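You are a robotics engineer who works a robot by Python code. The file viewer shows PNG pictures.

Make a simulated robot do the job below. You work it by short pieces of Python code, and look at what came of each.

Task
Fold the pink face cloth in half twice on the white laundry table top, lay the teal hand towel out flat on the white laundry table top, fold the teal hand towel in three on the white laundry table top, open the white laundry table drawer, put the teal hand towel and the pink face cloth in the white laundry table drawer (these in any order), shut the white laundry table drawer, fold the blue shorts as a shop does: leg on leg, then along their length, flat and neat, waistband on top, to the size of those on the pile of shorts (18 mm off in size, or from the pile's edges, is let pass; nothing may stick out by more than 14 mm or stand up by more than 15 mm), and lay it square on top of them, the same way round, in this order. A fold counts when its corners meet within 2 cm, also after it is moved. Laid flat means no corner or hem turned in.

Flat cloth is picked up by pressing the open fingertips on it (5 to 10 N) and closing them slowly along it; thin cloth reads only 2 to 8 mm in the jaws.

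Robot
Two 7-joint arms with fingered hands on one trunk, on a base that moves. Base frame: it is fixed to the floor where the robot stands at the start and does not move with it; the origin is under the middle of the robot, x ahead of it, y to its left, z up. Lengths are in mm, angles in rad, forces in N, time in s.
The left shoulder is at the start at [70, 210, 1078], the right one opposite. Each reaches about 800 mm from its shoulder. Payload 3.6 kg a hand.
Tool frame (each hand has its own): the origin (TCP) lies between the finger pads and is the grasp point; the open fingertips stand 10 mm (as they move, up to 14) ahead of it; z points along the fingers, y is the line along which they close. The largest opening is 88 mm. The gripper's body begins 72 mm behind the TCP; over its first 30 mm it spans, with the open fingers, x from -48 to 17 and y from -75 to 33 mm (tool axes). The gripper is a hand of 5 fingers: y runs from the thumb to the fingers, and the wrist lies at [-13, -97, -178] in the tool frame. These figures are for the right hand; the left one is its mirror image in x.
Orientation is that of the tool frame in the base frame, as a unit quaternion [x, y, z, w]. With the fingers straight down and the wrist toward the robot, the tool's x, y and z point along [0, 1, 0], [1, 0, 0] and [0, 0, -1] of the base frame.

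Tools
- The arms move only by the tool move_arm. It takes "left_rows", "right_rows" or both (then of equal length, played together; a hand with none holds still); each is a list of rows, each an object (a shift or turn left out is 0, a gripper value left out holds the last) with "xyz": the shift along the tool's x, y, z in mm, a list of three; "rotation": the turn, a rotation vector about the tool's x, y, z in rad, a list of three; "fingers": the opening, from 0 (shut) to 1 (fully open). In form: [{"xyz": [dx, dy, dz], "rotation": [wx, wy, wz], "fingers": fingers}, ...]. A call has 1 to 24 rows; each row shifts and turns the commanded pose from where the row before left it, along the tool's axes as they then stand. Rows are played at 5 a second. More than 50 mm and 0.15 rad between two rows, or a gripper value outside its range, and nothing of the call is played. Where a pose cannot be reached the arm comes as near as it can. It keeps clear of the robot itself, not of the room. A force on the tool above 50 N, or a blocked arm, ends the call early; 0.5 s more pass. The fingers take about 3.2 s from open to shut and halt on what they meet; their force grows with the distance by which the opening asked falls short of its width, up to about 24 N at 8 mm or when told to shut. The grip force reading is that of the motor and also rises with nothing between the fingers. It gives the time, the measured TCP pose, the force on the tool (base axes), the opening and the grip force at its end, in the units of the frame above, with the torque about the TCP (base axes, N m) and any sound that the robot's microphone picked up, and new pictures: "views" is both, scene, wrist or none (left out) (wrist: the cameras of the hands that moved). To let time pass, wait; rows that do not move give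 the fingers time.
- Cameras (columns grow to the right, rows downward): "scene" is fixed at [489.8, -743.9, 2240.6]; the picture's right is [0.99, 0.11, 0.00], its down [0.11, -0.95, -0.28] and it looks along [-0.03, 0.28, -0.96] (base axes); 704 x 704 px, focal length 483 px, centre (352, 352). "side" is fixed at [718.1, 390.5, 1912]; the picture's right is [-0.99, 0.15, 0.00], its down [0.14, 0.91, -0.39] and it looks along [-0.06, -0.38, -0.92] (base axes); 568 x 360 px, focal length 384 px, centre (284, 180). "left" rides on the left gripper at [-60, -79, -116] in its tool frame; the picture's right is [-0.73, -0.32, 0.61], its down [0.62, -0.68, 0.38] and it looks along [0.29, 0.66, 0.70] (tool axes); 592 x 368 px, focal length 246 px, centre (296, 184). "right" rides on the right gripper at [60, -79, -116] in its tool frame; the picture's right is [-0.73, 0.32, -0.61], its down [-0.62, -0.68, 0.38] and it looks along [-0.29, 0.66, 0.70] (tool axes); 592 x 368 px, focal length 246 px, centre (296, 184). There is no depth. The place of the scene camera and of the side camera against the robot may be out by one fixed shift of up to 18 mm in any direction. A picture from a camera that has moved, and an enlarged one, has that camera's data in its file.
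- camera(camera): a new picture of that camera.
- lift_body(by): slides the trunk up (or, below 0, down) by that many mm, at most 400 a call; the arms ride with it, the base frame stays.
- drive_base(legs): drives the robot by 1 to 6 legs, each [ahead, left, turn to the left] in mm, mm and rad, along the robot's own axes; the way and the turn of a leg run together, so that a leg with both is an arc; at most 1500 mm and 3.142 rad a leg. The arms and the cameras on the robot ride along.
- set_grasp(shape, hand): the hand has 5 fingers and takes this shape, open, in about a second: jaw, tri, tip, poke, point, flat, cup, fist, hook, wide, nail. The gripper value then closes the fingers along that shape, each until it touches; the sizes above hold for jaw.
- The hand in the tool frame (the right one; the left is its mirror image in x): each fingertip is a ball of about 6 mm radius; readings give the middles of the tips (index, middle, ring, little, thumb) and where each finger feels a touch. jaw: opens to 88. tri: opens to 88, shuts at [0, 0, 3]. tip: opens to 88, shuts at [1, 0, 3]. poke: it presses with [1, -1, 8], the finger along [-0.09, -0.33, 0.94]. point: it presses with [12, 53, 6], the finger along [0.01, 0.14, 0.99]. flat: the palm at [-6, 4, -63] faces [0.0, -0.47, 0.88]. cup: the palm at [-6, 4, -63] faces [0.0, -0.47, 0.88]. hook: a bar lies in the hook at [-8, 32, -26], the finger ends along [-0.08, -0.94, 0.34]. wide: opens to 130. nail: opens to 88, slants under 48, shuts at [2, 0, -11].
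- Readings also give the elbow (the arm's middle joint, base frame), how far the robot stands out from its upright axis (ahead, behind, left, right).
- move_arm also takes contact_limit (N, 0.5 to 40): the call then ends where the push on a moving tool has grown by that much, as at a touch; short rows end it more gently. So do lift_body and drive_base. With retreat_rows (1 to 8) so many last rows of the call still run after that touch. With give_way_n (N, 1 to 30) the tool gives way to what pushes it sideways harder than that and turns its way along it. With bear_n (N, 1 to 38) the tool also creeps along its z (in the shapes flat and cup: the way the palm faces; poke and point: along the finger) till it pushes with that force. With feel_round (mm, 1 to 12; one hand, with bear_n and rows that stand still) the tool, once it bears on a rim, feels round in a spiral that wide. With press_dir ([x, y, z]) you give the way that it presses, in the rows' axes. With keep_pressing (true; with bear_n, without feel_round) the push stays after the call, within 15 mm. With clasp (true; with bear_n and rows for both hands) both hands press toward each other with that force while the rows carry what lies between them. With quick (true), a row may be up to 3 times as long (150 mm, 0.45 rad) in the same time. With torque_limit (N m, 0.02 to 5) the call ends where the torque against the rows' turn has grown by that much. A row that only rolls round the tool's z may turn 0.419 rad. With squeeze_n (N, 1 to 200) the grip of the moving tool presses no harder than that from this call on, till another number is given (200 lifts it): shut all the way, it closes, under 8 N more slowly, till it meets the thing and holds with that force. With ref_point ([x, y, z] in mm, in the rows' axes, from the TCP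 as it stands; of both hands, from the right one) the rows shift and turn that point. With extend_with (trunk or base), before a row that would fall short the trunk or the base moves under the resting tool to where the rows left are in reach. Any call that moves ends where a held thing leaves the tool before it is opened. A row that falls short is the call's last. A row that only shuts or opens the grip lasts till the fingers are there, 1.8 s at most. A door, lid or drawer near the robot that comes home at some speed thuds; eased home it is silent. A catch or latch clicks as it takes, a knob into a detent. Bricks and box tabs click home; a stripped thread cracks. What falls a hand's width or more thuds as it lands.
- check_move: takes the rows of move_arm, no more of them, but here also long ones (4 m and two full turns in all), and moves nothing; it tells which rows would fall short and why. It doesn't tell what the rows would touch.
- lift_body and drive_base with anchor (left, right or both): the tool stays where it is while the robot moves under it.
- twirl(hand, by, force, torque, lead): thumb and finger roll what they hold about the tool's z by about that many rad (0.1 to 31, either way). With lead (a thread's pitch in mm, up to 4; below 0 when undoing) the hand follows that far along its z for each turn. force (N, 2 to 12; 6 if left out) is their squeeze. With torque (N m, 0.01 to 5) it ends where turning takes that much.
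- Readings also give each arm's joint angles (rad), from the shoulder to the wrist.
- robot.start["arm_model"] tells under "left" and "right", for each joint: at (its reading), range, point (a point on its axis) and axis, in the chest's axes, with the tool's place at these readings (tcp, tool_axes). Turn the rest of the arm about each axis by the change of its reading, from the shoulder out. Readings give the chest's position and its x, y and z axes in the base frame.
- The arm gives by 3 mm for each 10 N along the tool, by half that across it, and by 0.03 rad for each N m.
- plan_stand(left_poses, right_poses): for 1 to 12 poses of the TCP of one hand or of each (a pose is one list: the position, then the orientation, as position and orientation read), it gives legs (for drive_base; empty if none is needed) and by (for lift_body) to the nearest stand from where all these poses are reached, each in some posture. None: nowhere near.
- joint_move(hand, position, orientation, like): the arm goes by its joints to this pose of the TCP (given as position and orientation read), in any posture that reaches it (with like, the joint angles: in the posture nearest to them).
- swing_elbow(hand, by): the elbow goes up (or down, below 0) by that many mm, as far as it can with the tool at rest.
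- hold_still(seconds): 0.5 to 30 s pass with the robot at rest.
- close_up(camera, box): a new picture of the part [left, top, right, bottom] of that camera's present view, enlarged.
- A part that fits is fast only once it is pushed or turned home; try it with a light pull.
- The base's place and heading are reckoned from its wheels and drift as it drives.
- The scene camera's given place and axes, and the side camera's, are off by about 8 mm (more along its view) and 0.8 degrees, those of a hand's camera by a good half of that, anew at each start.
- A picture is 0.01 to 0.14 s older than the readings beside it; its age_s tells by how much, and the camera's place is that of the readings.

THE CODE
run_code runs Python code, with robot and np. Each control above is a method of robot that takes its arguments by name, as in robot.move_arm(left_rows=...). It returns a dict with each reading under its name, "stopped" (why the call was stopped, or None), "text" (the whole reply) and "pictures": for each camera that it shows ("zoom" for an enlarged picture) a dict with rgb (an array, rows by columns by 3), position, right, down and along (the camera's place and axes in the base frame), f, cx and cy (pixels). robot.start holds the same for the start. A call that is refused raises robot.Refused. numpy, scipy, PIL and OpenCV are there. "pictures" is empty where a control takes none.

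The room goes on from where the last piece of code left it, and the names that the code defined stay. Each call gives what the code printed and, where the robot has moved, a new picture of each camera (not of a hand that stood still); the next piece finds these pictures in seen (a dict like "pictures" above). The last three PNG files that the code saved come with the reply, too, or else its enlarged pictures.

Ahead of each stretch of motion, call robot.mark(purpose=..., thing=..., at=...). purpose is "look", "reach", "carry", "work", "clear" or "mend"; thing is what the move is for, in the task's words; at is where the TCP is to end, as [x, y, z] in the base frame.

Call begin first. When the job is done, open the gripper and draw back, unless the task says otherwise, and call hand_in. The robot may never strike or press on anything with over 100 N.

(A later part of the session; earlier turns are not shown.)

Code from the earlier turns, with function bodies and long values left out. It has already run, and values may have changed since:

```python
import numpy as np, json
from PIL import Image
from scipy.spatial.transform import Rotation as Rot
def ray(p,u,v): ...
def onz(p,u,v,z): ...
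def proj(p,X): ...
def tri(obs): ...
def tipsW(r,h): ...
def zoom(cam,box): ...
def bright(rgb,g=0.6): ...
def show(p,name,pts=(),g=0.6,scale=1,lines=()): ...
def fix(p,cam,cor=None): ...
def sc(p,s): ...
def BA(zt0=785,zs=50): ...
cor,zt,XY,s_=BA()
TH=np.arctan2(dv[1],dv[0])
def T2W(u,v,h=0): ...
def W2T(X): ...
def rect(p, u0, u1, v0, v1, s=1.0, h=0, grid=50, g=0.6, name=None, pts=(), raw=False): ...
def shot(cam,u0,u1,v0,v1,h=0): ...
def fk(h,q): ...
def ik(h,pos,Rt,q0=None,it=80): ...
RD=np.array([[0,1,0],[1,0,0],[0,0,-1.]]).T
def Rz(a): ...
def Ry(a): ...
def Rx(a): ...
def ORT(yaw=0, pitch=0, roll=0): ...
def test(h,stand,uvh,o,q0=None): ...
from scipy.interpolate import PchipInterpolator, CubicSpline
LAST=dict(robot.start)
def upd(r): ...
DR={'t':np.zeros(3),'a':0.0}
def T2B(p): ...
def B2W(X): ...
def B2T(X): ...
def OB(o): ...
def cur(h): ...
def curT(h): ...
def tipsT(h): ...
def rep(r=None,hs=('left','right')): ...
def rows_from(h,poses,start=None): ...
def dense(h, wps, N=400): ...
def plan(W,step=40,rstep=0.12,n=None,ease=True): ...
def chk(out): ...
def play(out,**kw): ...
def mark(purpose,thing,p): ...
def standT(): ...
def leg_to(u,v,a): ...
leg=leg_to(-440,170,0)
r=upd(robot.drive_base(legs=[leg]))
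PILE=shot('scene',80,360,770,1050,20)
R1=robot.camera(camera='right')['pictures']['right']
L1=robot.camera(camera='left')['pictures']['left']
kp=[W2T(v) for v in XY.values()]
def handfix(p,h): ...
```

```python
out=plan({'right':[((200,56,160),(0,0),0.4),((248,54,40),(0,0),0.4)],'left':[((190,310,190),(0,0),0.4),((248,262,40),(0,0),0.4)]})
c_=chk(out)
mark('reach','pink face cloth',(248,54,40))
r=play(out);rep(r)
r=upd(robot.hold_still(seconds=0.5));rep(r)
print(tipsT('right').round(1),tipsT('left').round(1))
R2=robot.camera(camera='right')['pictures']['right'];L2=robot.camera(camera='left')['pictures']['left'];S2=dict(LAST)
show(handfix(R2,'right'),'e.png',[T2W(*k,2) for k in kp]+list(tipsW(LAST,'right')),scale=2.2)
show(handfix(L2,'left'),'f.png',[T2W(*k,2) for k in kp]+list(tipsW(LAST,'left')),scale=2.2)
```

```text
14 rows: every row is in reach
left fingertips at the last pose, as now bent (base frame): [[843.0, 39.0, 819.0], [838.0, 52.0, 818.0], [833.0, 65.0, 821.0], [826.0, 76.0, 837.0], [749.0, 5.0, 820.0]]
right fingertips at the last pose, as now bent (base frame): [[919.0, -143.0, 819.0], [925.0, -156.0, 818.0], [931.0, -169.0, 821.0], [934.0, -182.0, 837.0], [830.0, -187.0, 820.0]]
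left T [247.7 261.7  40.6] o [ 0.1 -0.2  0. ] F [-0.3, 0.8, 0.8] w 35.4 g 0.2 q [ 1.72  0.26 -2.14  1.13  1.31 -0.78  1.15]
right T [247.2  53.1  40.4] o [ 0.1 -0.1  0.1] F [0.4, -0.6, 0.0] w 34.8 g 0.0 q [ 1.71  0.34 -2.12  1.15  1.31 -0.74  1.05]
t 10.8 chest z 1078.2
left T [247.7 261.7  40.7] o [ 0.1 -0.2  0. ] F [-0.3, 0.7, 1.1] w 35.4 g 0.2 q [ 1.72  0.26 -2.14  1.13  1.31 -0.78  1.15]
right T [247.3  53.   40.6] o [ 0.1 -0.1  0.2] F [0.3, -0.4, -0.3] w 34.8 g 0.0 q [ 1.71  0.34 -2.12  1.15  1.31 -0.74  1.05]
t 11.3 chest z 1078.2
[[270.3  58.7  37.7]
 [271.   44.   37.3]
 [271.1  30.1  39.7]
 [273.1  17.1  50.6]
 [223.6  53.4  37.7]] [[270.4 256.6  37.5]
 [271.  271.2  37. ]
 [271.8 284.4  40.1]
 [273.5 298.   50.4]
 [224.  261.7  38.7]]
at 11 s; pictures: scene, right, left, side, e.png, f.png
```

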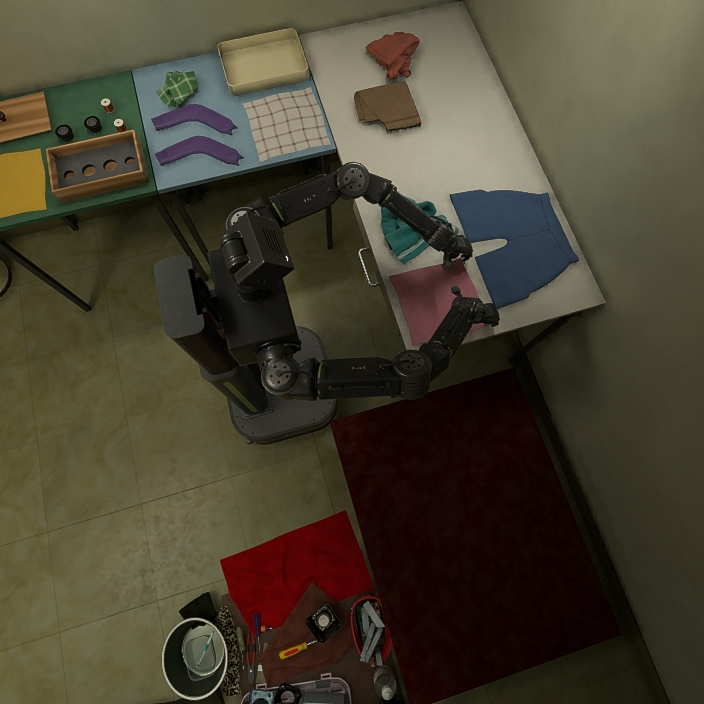

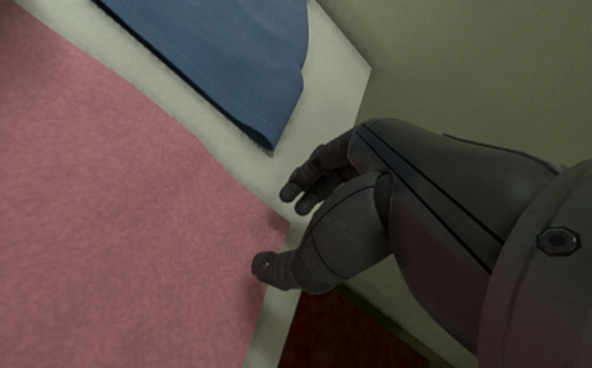

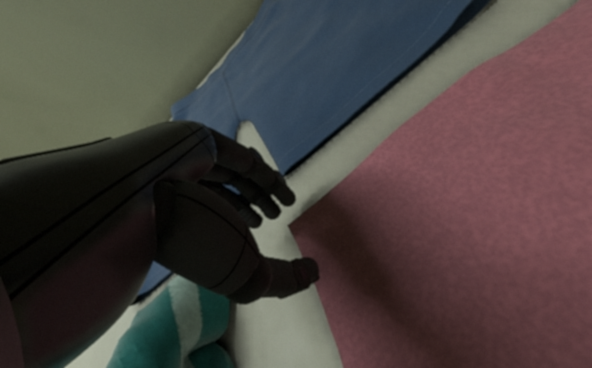

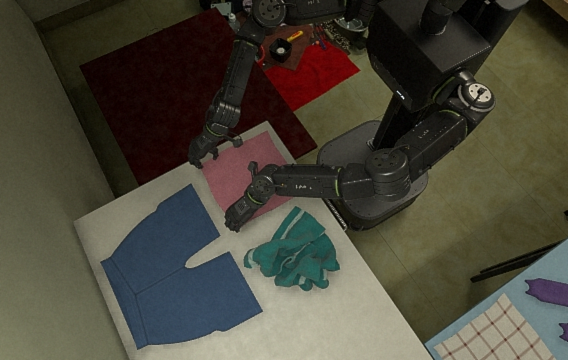

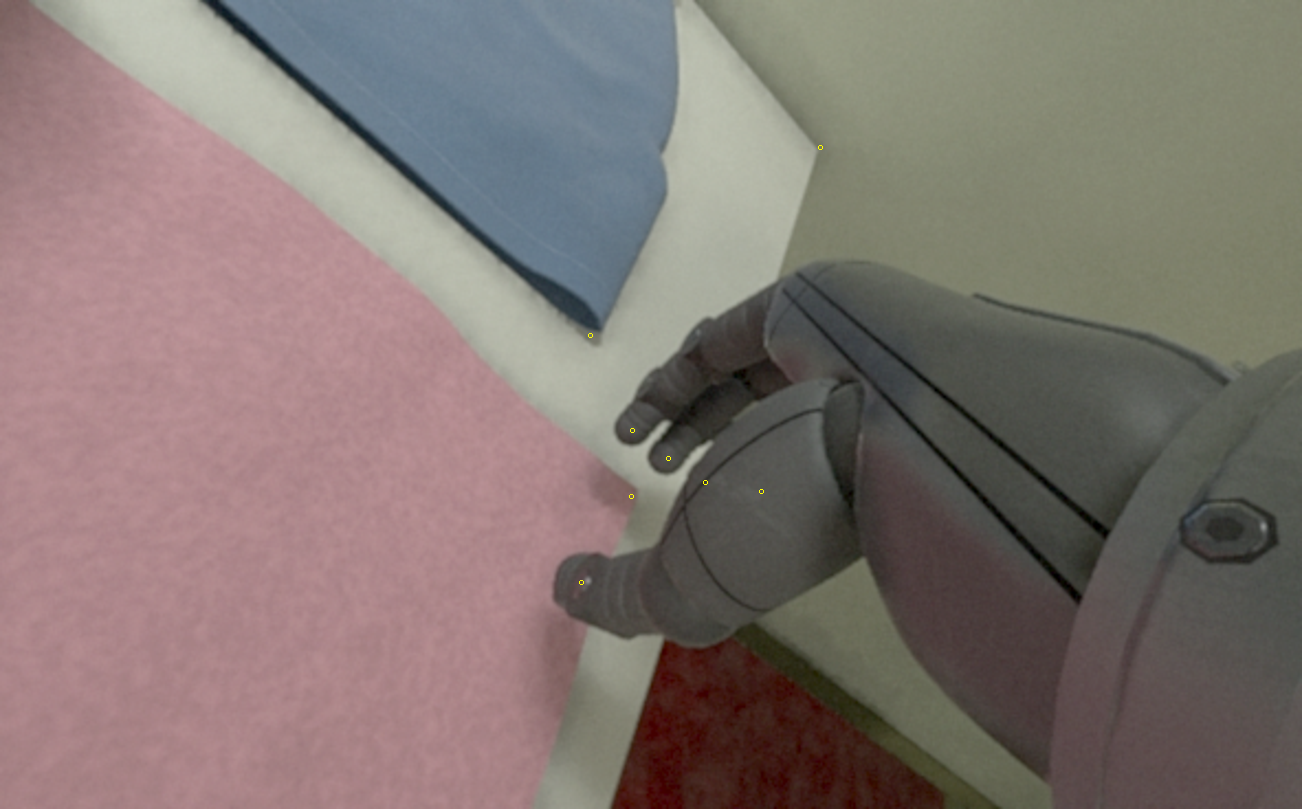

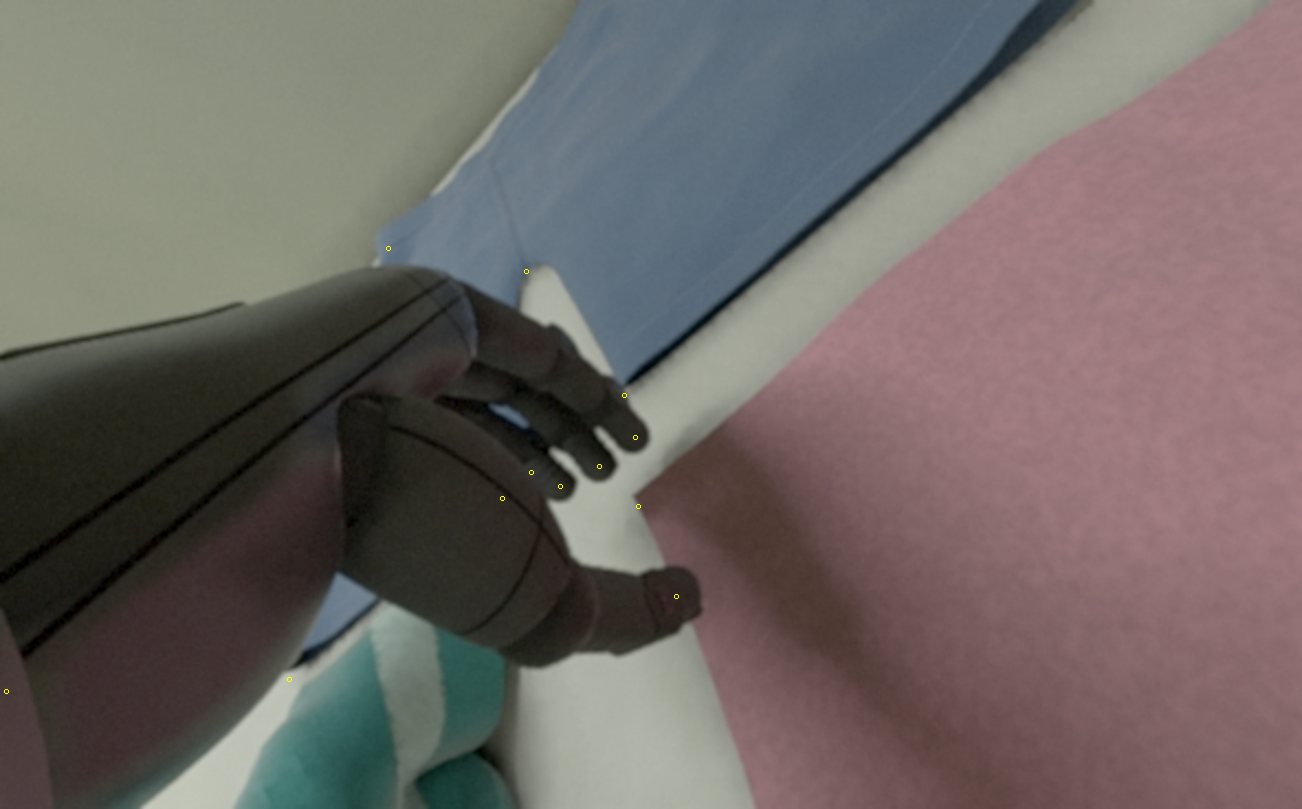

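```python
PILE=shot('scene',80,360,770,1050,20)
rect(PILE,80,360,770,1050,s=3.4,h=20,name='t3.png')
mark('reach','pink face cloth',(250,54,10))
out=plan({'right':[((250,54,19),(0,0))],'left':[((250,262,19),(0,0))]},n=2,ease=False)
for k in out: out[k]+=[{}]*0
r=play(out);rep(r)
r=upd(robot.move_arm(left_rows=[{}]*6,right_rows=[{}]*6,bear_n=7));rep(r);print(r['text'])
print(tipsT('right').round(1),tipsT('left').round(1))
```

```text
left T [249.8 261.8  19.1] o [ 0.1 -0.2  0. ] F [-0.6, -0.2, 1.2] w 35.4 g 0.1 q [ 1.67  0.25 -2.14  1.09  1.28 -0.75  1.15]
right T [250.1  54.5  18.9] o [0.1 0.2 0.1] F [-0.6, 0.0, -0.8] w 34.8 g 0.0 q [ 1.66  0.32 -2.12  1.11  1.28 -0.71  1.07]
t 12.2 chest z 1078.2
left T [248.9 261.8  13.1] o [ 0.1 -0.1 -0.1] F [0.7, 0.5, 3.4] w 35.4 g 0.0 q [ 1.65  0.24 -2.14  1.08  1.27 -0.74  1.16]
right T [249.5  54.6  12.2] o [ 0.1  0.4 -0. ] F [0.1, -1.7, 7.7] w 35.7 g 0.1 q [ 1.64  0.31 -2.12  1.1   1.26 -0.7   1.07]
t 13.7 chest z 1078.3
time: 13.7
left_position: [797.0, 25.7, 793.1]
left_orientation: [0.553, 0.833, -0.001, 0.0]
left_force: [0.7, 0.5, 3.4]
left_mean force: [-0.24, 0.16, 1.58]
left_ft_torque: [-0.05, 0.12, -0.01]
left_gripper_width: 35.4
left_grasp_force: 0.0
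left_shape: jaw
left_fingertips: [[-5.2, 22.7, 3.1], [9.4, 23.4, 3.6], [22.6, 24.2, 0.5], [36.2, 25.9, -9.8], [0.0, -23.6, 2.1]]
left_joint angles: [1.651, 0.243, -2.143, 1.08, 1.271, -0.74, 1.157]
left_elbow: [440.0, 66.0, 1087.0]
right_position: [877.7, -165.1, 792.2]
right_orientation: [0.553, 0.833, 0.003, 0.002]
right_force: [0.1, -1.7, 7.7]
right_mean force: [-0.01, -1.15, 3.77]
right_ft_torque: [0.06, 0.05, 0.04]
right_gripper_width: 35.7
right_grasp_force: 0.1
right_shape: jaw
right_fingertips: [[5.0, 23.7, 3.4], [-9.2, 24.6, 2.8], [-23.0, 23.8, 0.8], [-35.9, 25.8, -10.2], [-0.1, -23.3, 1.9]]
right_joint angles: [1.641, 0.314, -2.121, 1.096, 1.264, -0.703, 1.073]
right_elbow: [637.0, -438.0, 1084.0]
left joints allow a turn about the tool's z of: [1.047, -0.873]
right joints allow a turn about the tool's z of: [1.047, -1.047]
trunk travel left (down, up): [-614.0, 326.0]
robot x, y, heading: [188.3, -313.8, 0.384]
stands out: [750.0, 270.0, 340.0, 360.0]
chest position: [192.1, -313.9, 1078.3]
chest axes: [[0.9282, 0.3721, -0.0024], [-0.3721, 0.9282, 0.0001], [0.0023, 0.0008, 1.0]]
stops so far: 1
[[273.2  59.6   9. ]
 [274.1  45.4   9.6]
 [273.3  31.6  11.6]
 [275.2  18.7  22.6]
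 [226.2  54.5  10.1]] [[271.6 256.6  10. ]
 [272.2 271.2   9.5]
 [273.  284.4  12.5]
 [274.7 298.   22.8]
 [225.3 261.7  11. ]]
at 14 s; pictures: scene, right, left, side, t3.png
```

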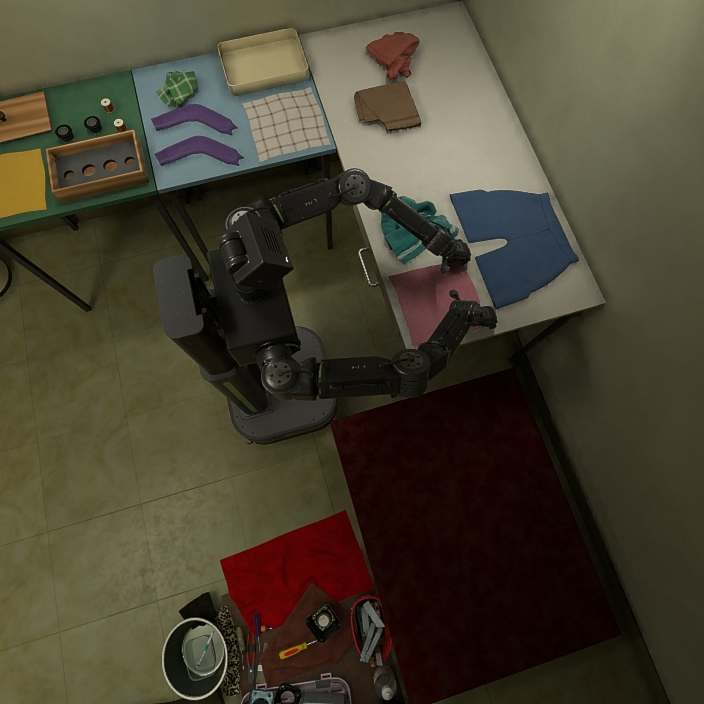

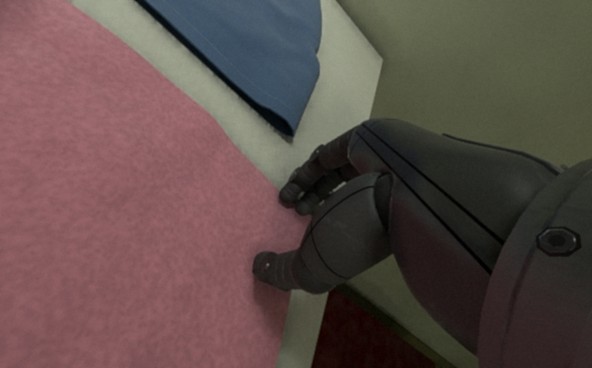

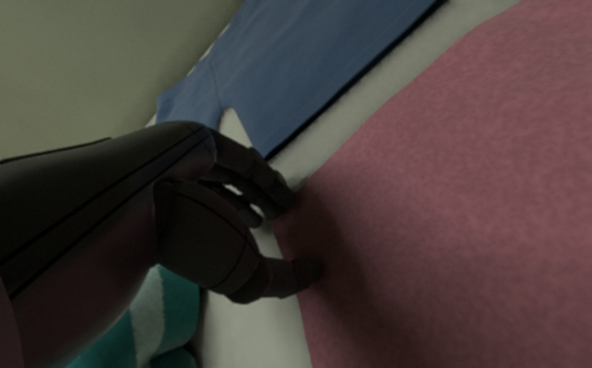

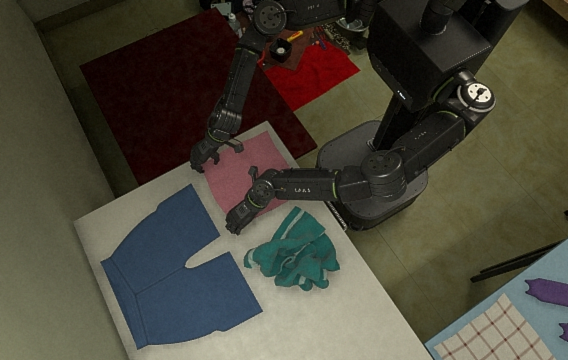

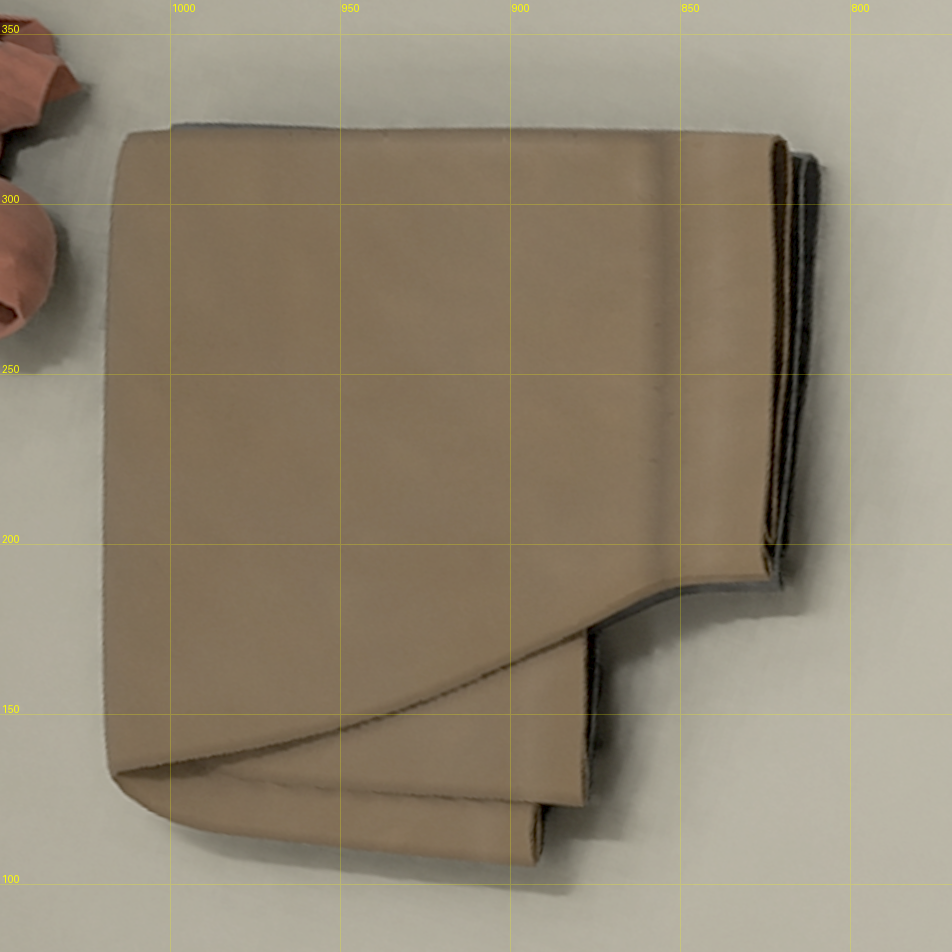

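```python
mark('work','pink face cloth',(250,54,12))
rows=[{},{},{}]+[{'fingers':x} for x in (0.34,0.28,0.22,0.16,0.1,0.04,0)]+[{}]
r=upd(robot.move_arm(left_rows=rows,right_rows=rows,bear_n=7));rep(r)
print(tipsT('right').round(1),tipsT('left').round(1));print([l for l in r['text'].split('\n') if 'touch' in l or 'feel' in l])
def hands(name='h.png',box=(170,120,420,330),g=0.5,hs=('left','right'),s=1.4):
    ims=[Image.fromarray(bright(zoom(h,box)['rgb'],g)) for h in hs]
    im=Image.new('RGB',(sum(i.width for i in ims),ims[0].height));x=0
    for i in ims: im.paste(i,(x,0));x+=i.width
    im.resize((int(im.width*s),int(im.height*s)),Image.BICUBIC).save(name)
hands(box=(200,170,390,300))
```

```text
left T [249.7 262.4  11.8] o [ 0.1  0.4 -0.2] F [1.2, 0.4, 6.8] w 4.5 g 24.1 q [ 1.64  0.24 -2.14  1.07  1.26 -0.73  1.16]
right T [249.4  56.3  12. ] o [0.1 0.6 0.1] F [-2.9, 1.6, 8.4] w 3.3 g 24.2 q [ 1.64  0.31 -2.12  1.09  1.26 -0.7   1.07]
t 17.6 chest z 1078.3
[[259.   59.2   9.4]
 [255.8  48.1  10. ]
 [252.6  33.   11.7]
 [254.5  20.1  22. ]
 [247.9  56.6  12.1]] [[258.2 253.    9.5]
 [256.4 272.6   9.6]
 [254.2 285.1  11.7]
 [256.5 298.4  21.7]
 [247.8 261.1  11.7]]
[]
at 18 s; pictures: scene, right, left, side, h.png
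```

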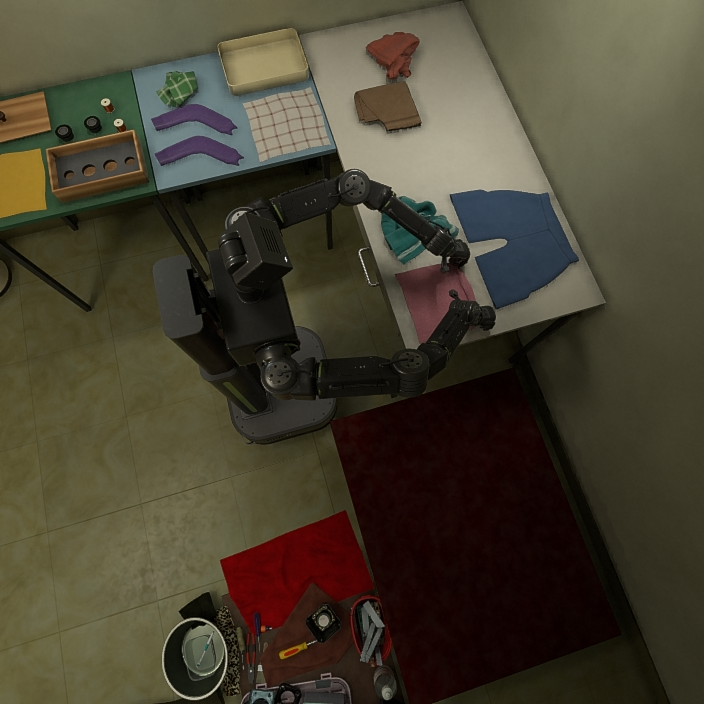

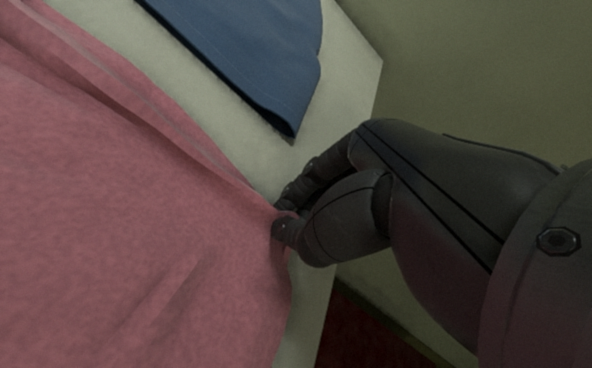

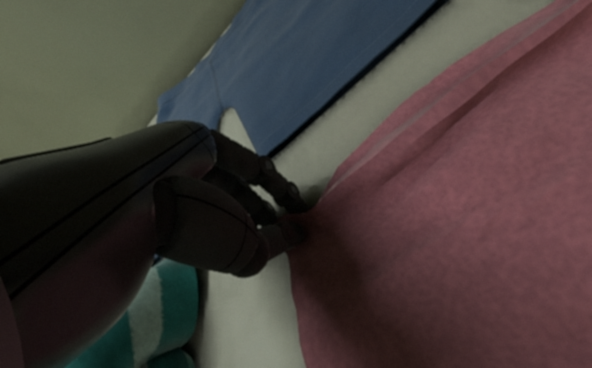

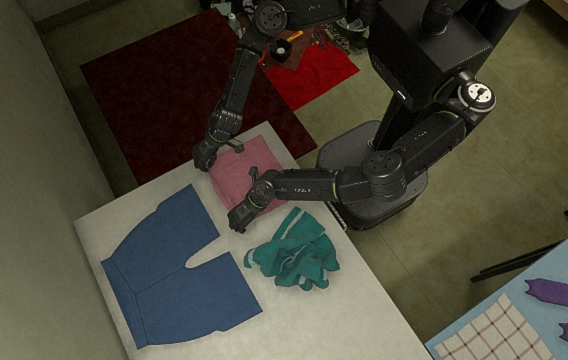

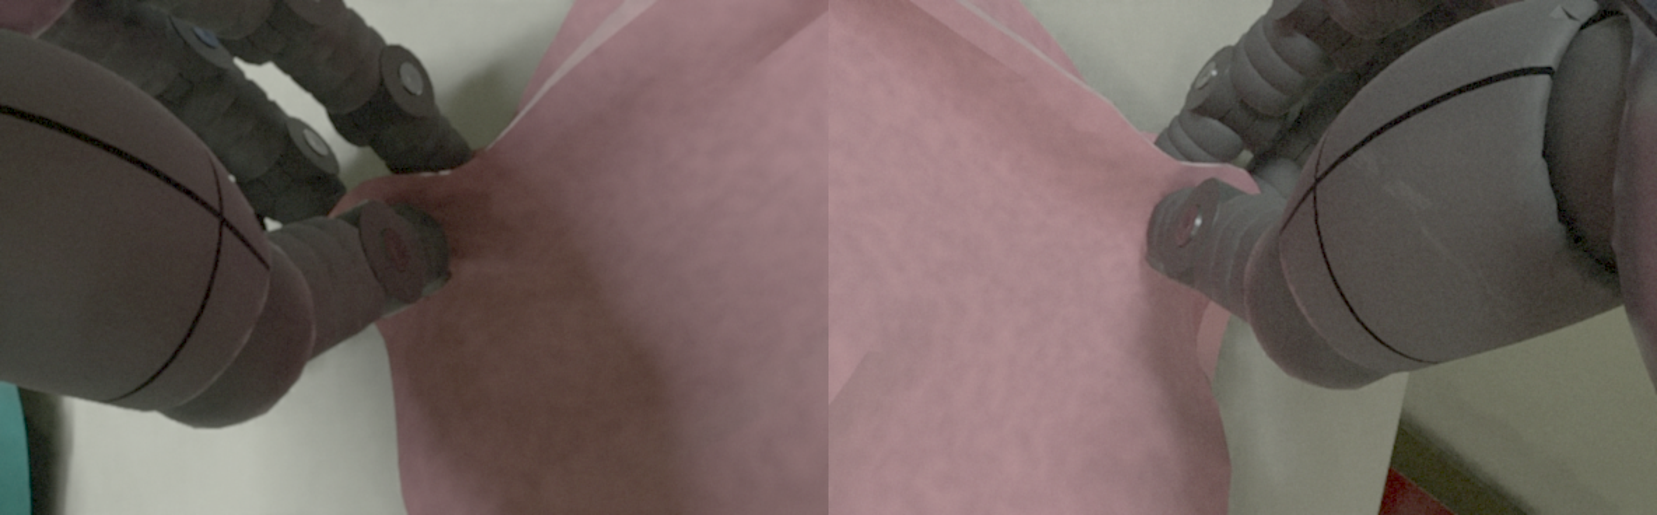

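```python
def top(u0,u1,v0,v1,s=2.0,h=2,name='t.png',cams=('scene','side'),pts=(),grid=50,g=0.6):
    ims=[rect(shot(cm,u0,u1,v0,v1,h),u0,u1,v0,v1,s=s,h=h,pts=pts,grid=grid,g=g) for cm in cams]
    if ims[0].width>900:
        im=Image.new('RGB',(ims[0].width,sum(i.height for i in ims)));y=0
        for i in ims: im.paste(i,(0,y));y+=i.height
    else:
        im=Image.new('RGB',(sum(i.width for i in ims),ims[0].height));x=0
        for i in ims: im.paste(i,(x,0));x+=i.width
    im.save(name)
top(0,330,0,330,name='t0.png')
def both(wl,dv):
    return {'right':[((p[0],dv[0],p[1]),o) for p,o in wl],'left':[((p[0],dv[1],p[1]),o) for p,o in wl]}
out=plan(both([((238,45),(0,3)),((178,80),(0,14)),((118,42),(0,28))],(55,262)),step=22,rstep=0.07)
chk(out)
mark('work','pink face cloth',(118,55,42))
r=play(out);rep(r)
top(0,330,0,330,name='t.png');hands(box=(100,60,500,368))
```

```text
11 rows: every row is in reach
left fingertips at the last pose, as now bent (base frame): [[689.0, -31.0, 820.0], [679.0, -13.0, 820.0], [671.0, -3.0, 820.0], [663.0, 8.0, 830.0], [675.0, -27.0, 818.0]]
right fingertips at the last pose, as now bent (base frame): [[765.0, -209.0, 820.0], [767.0, -222.0, 820.0], [768.0, -237.0, 820.0], [771.0, -250.0, 830.0], [756.0, -217.0, 817.0]]
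left T [117.4 261.1  39.7] o [-0.1 27.9  0.1] F [1.5, -1.7, 0.6] w 0.9 g 24.0 q [ 1.71  0.49 -2.25  2.02  0.19 -1.32  2.12]
right T [117.9  54.   39.2] o [ 0.1 27.8 -0.2] F [0.4, 1.7, 0.1] w 0.3 g 23.7 q [ 1.67  0.64 -2.2   2.04  0.11 -1.23  2.02]
t 20.4 chest z 1081.1
at 20 s; pictures: scene, right, left, side, t0.png, t.png, h.png
```

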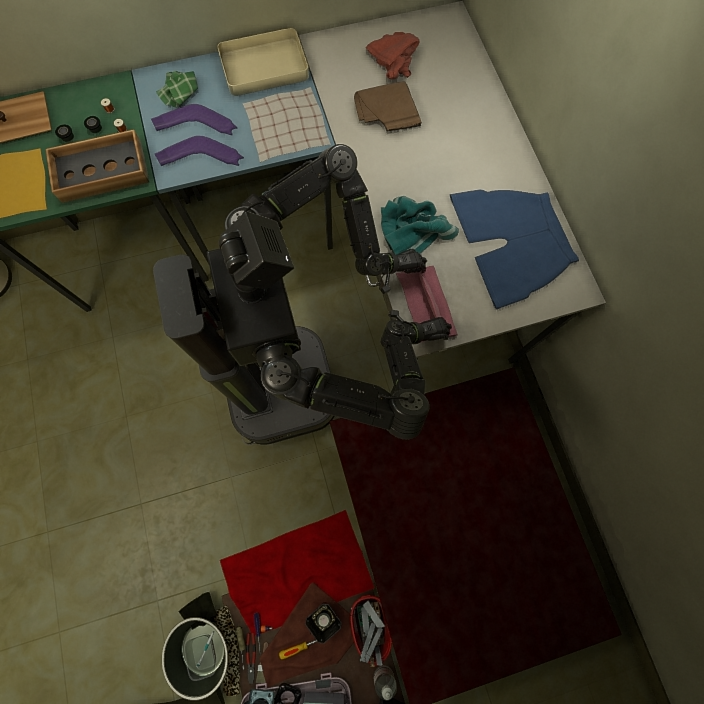

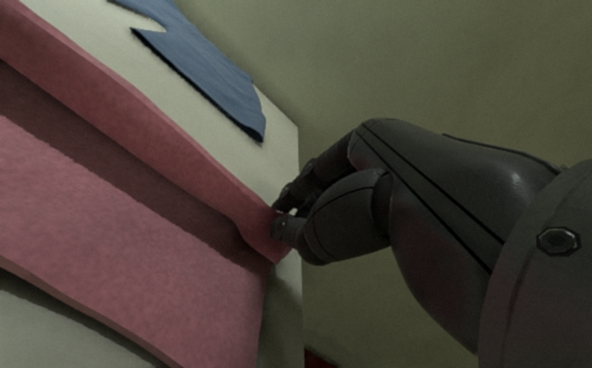

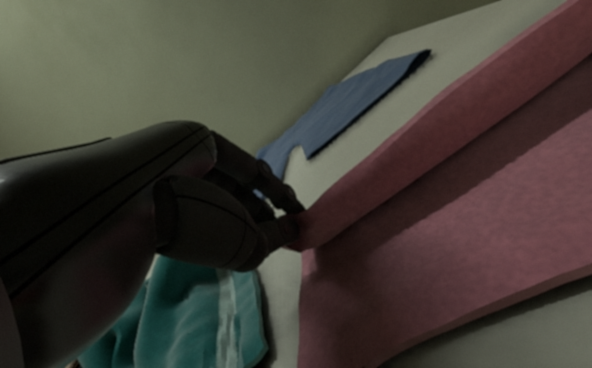

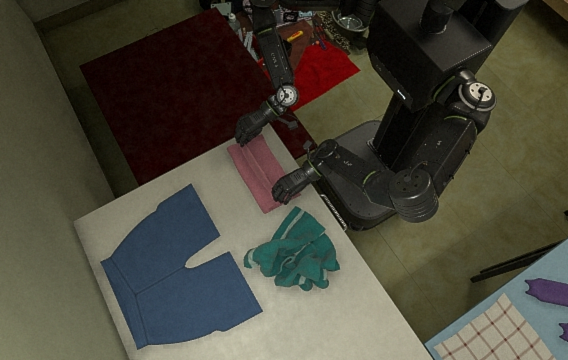

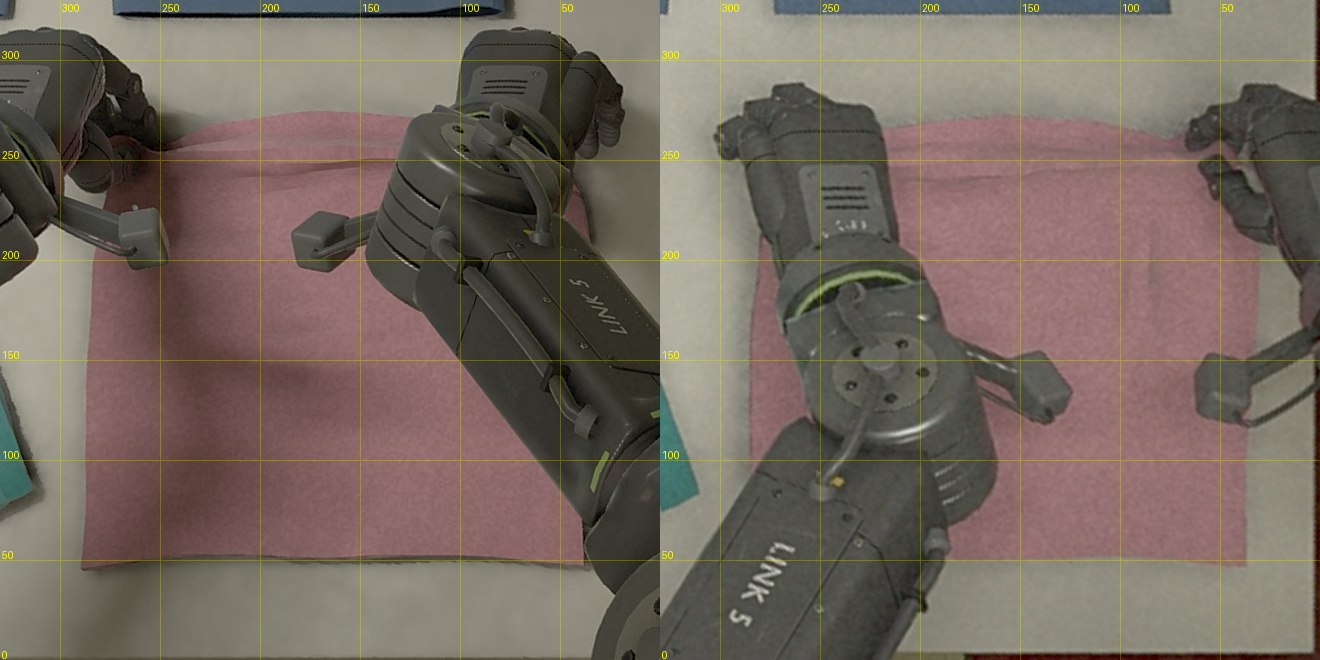

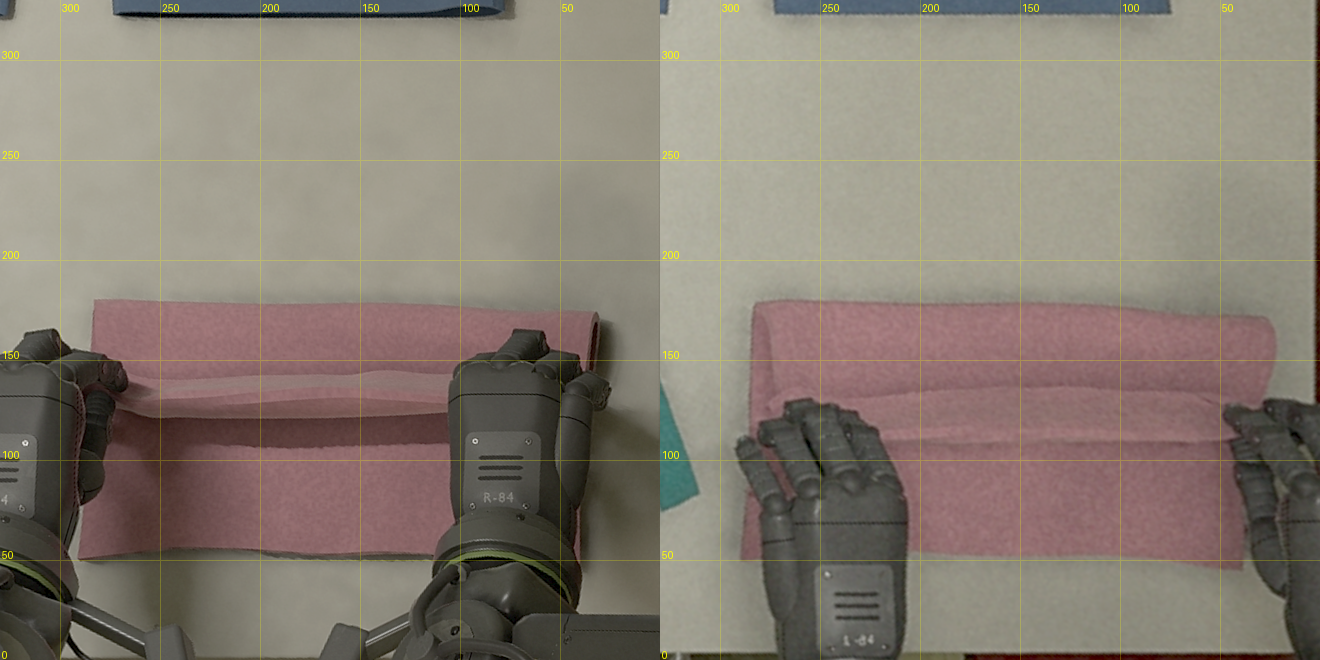

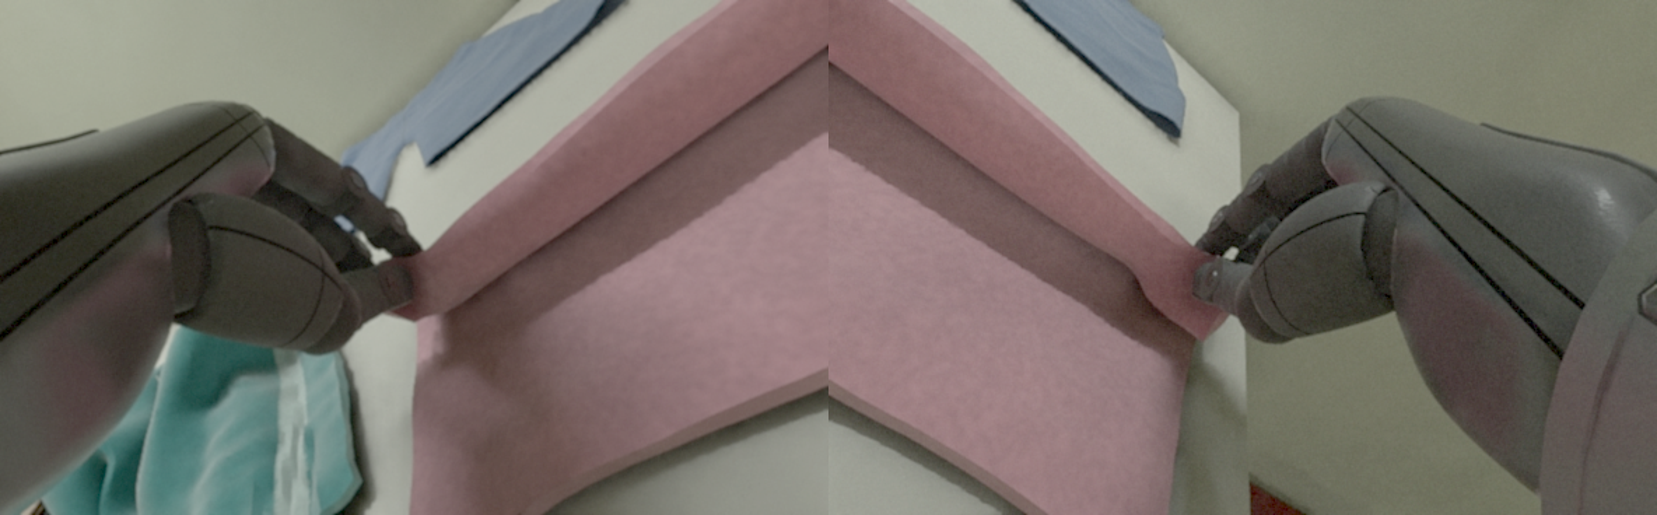

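```python
out=plan(both([((95,18),(0,28))],(56,263)),step=10)
mark('work','pink face cloth',(95,56,18))
r=play(out);rep(r)
top(0,220,0,330,name='t0.png',s=2.4)
out=plan({'right':[((93,56,21),None,0.15),((91,56,24),None,0.3)],'left':[((93,263,21),None,0.15),((91,263,24),None,0.3)]},n=4,ease=False)
for k in out: out[k]+=[{}]*2
mark('clear','pink face cloth',(91,56,24))
r=play(out);rep(r)
top(0,220,0,330,name='t.png',s=2.4);hands(box=(100,60,500,368))
```

```text
left T [ 95.7 263.1  17.9] o [-0.1 27.9 -0. ] F [2.2, -1.9, 3.0] w 0.9 g 23.9 q [ 1.66  0.48 -2.28  2.06  0.13 -1.38  2.17]
right T [95.2 55.8 18. ] o [ 0.1 27.8 -0.2] F [0.2, 2.0, 1.4] w 0.3 g 23.7 q [ 1.61  0.64 -2.21  2.09  0.04 -1.3   2.05]
t 21.8 chest z 1078.4
left T [ 90.1 263.4  23.1] o [-0.1 27.7  0.1] F [0.6, 0.4, 0.8] w 24.6 g 3.8 q [ 1.68  0.49 -2.27  2.09  0.14 -1.4   2.16]
right T [91.2 56.  23.2] o [ 0.2 27.5 -0.3] F [1.1, -1.0, -0.2] w 25.5 g 3.4 q [ 1.62  0.65 -2.21  2.11  0.05 -1.31  2.04]
t 23.6 chest z 1078.3
at 24 s; pictures: scene, right, left, side, t0.png, t.png, h.png
```

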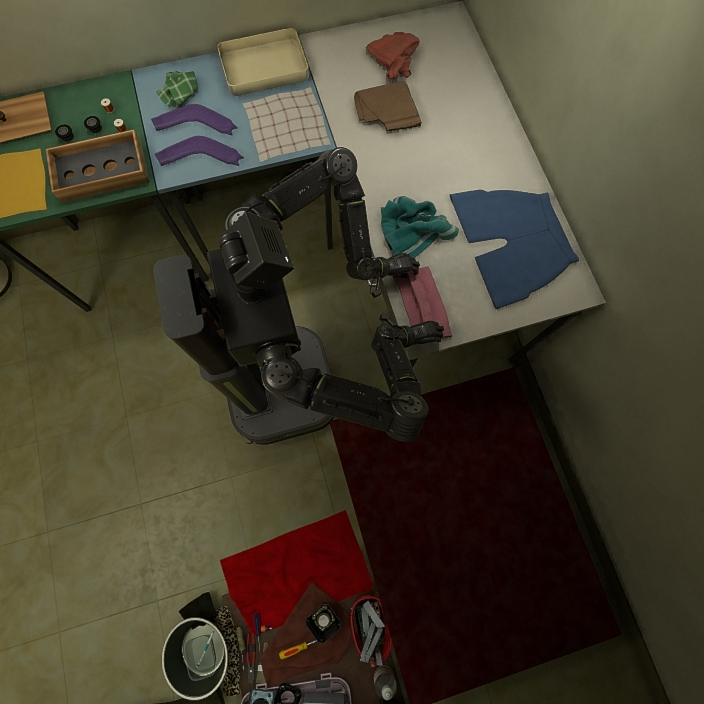

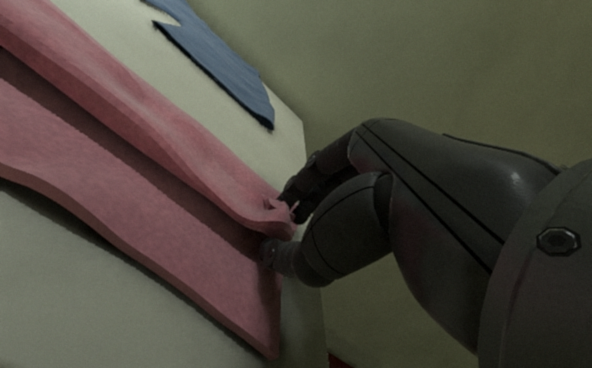

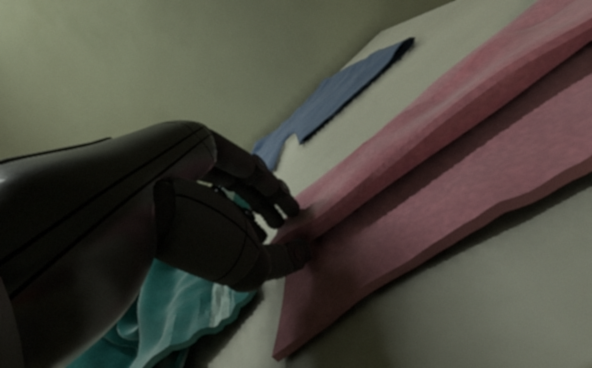

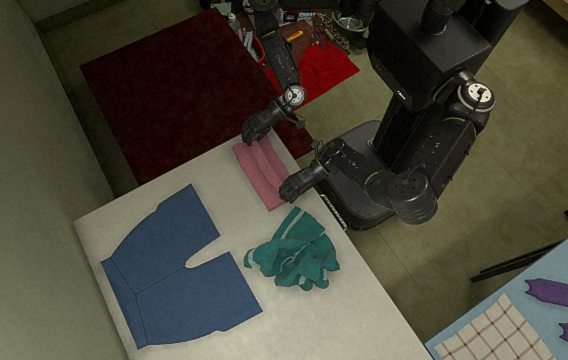

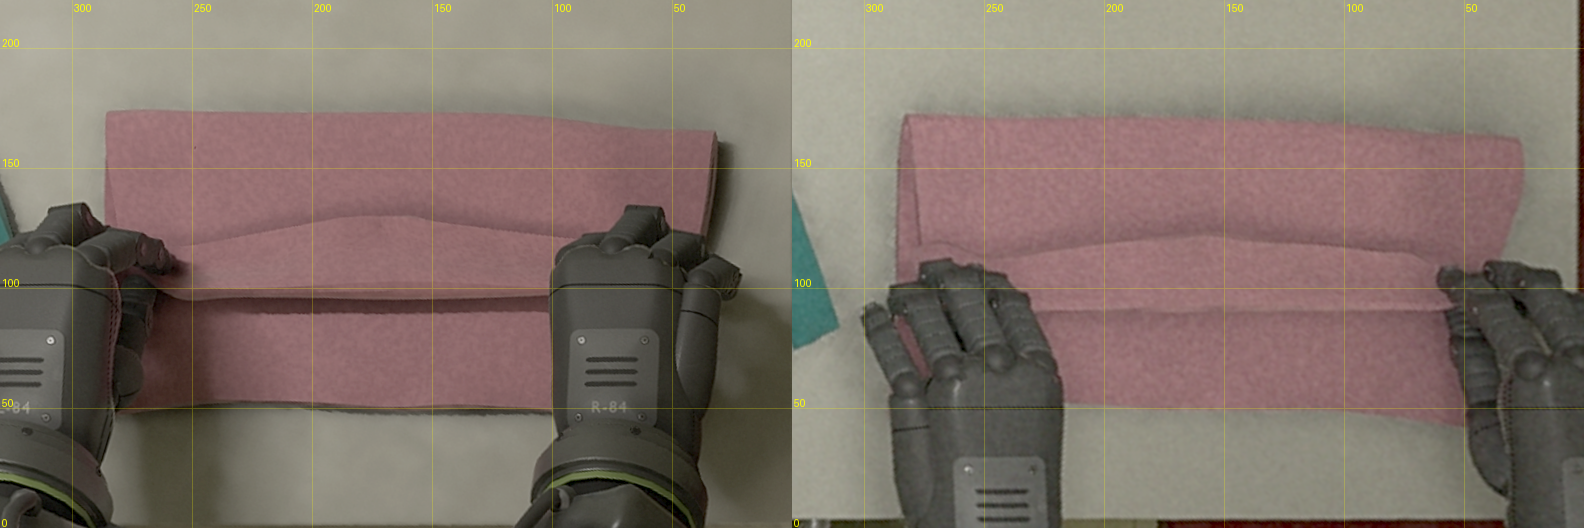

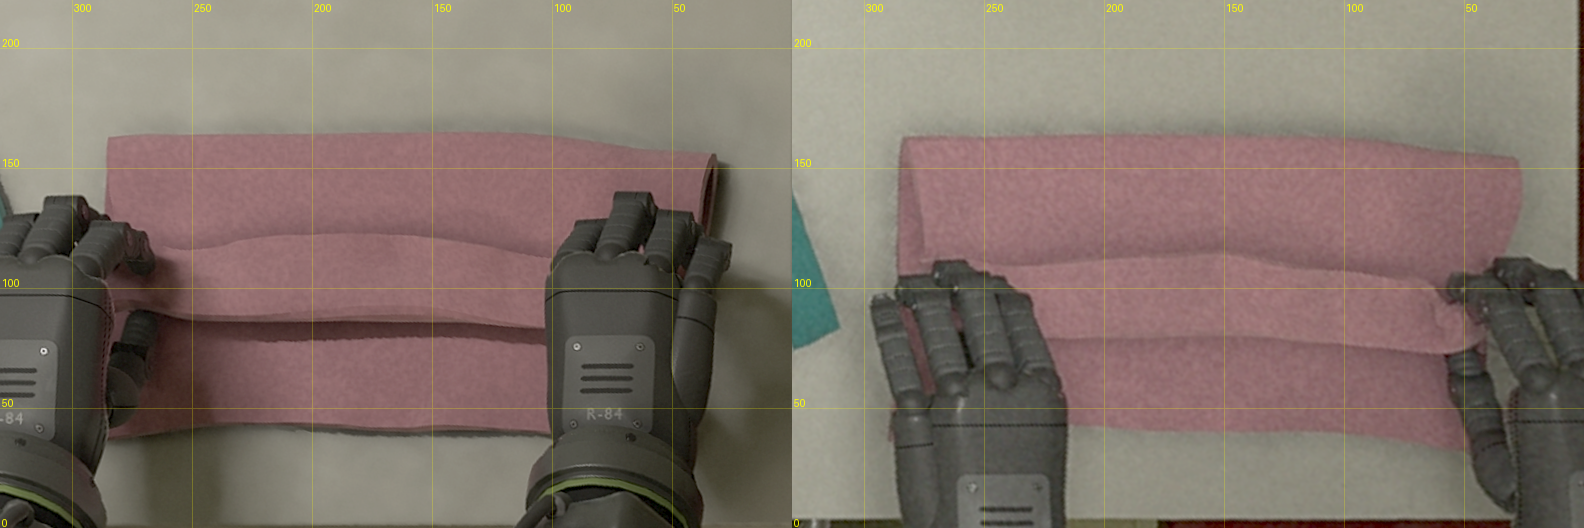

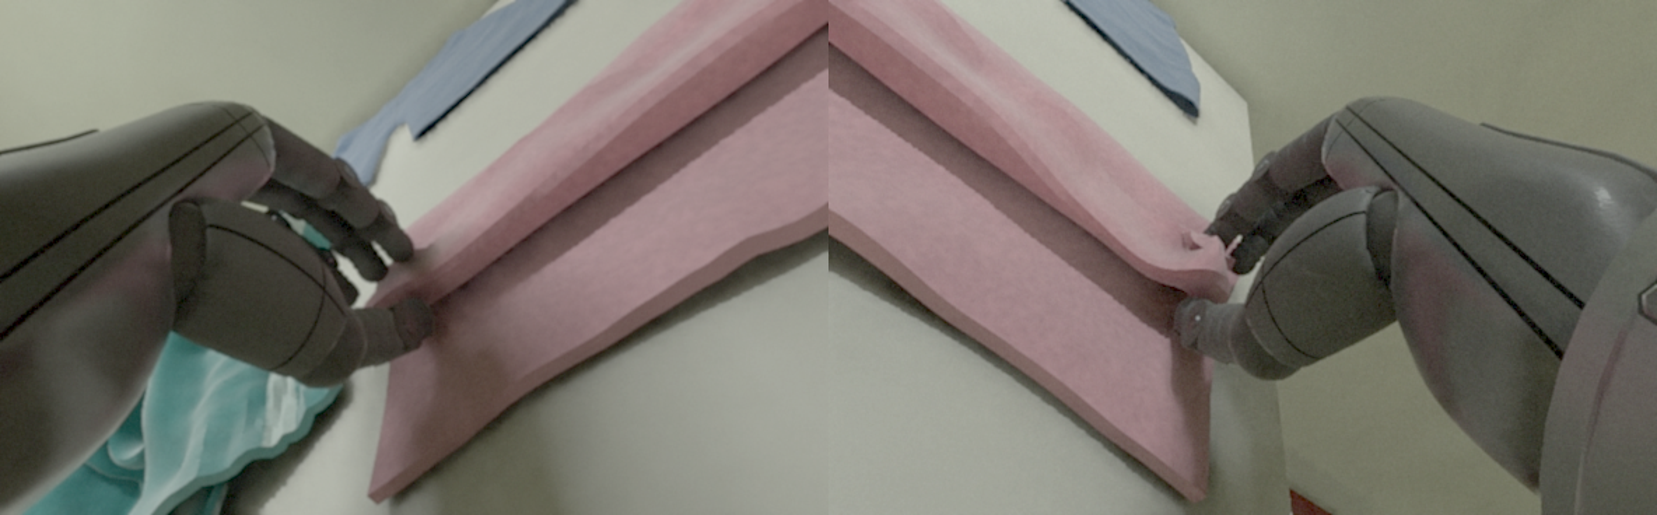

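```python
print(tipsT('right').round(1),tipsT('left').round(1))
hands(box=(215,160,365,270),name='h.png')
za=fix(zoom('scene',[400,300,470,355]),'scene');zb=fix(zoom('side',[225,110,295,180]),'side')
show(za,'a.png',scale=1.3);show(zb,'b.png',scale=2)
```

```text
[[105.5  61.5  27.7]
 [107.7  47.3  28.9]
 [103.3  33.1  30.1]
 [101.4  20.5  40.1]
 [ 76.9  56.2  13.5]] [[103.8 258.1  28.4]
 [105.9 272.3  29.1]
 [102.9 286.2  29.7]
 [ 99.6 299.2  39.6]
 [ 81.3 262.9  18.4]]
at 24 s; pictures: h.png, a.png, b.png
```

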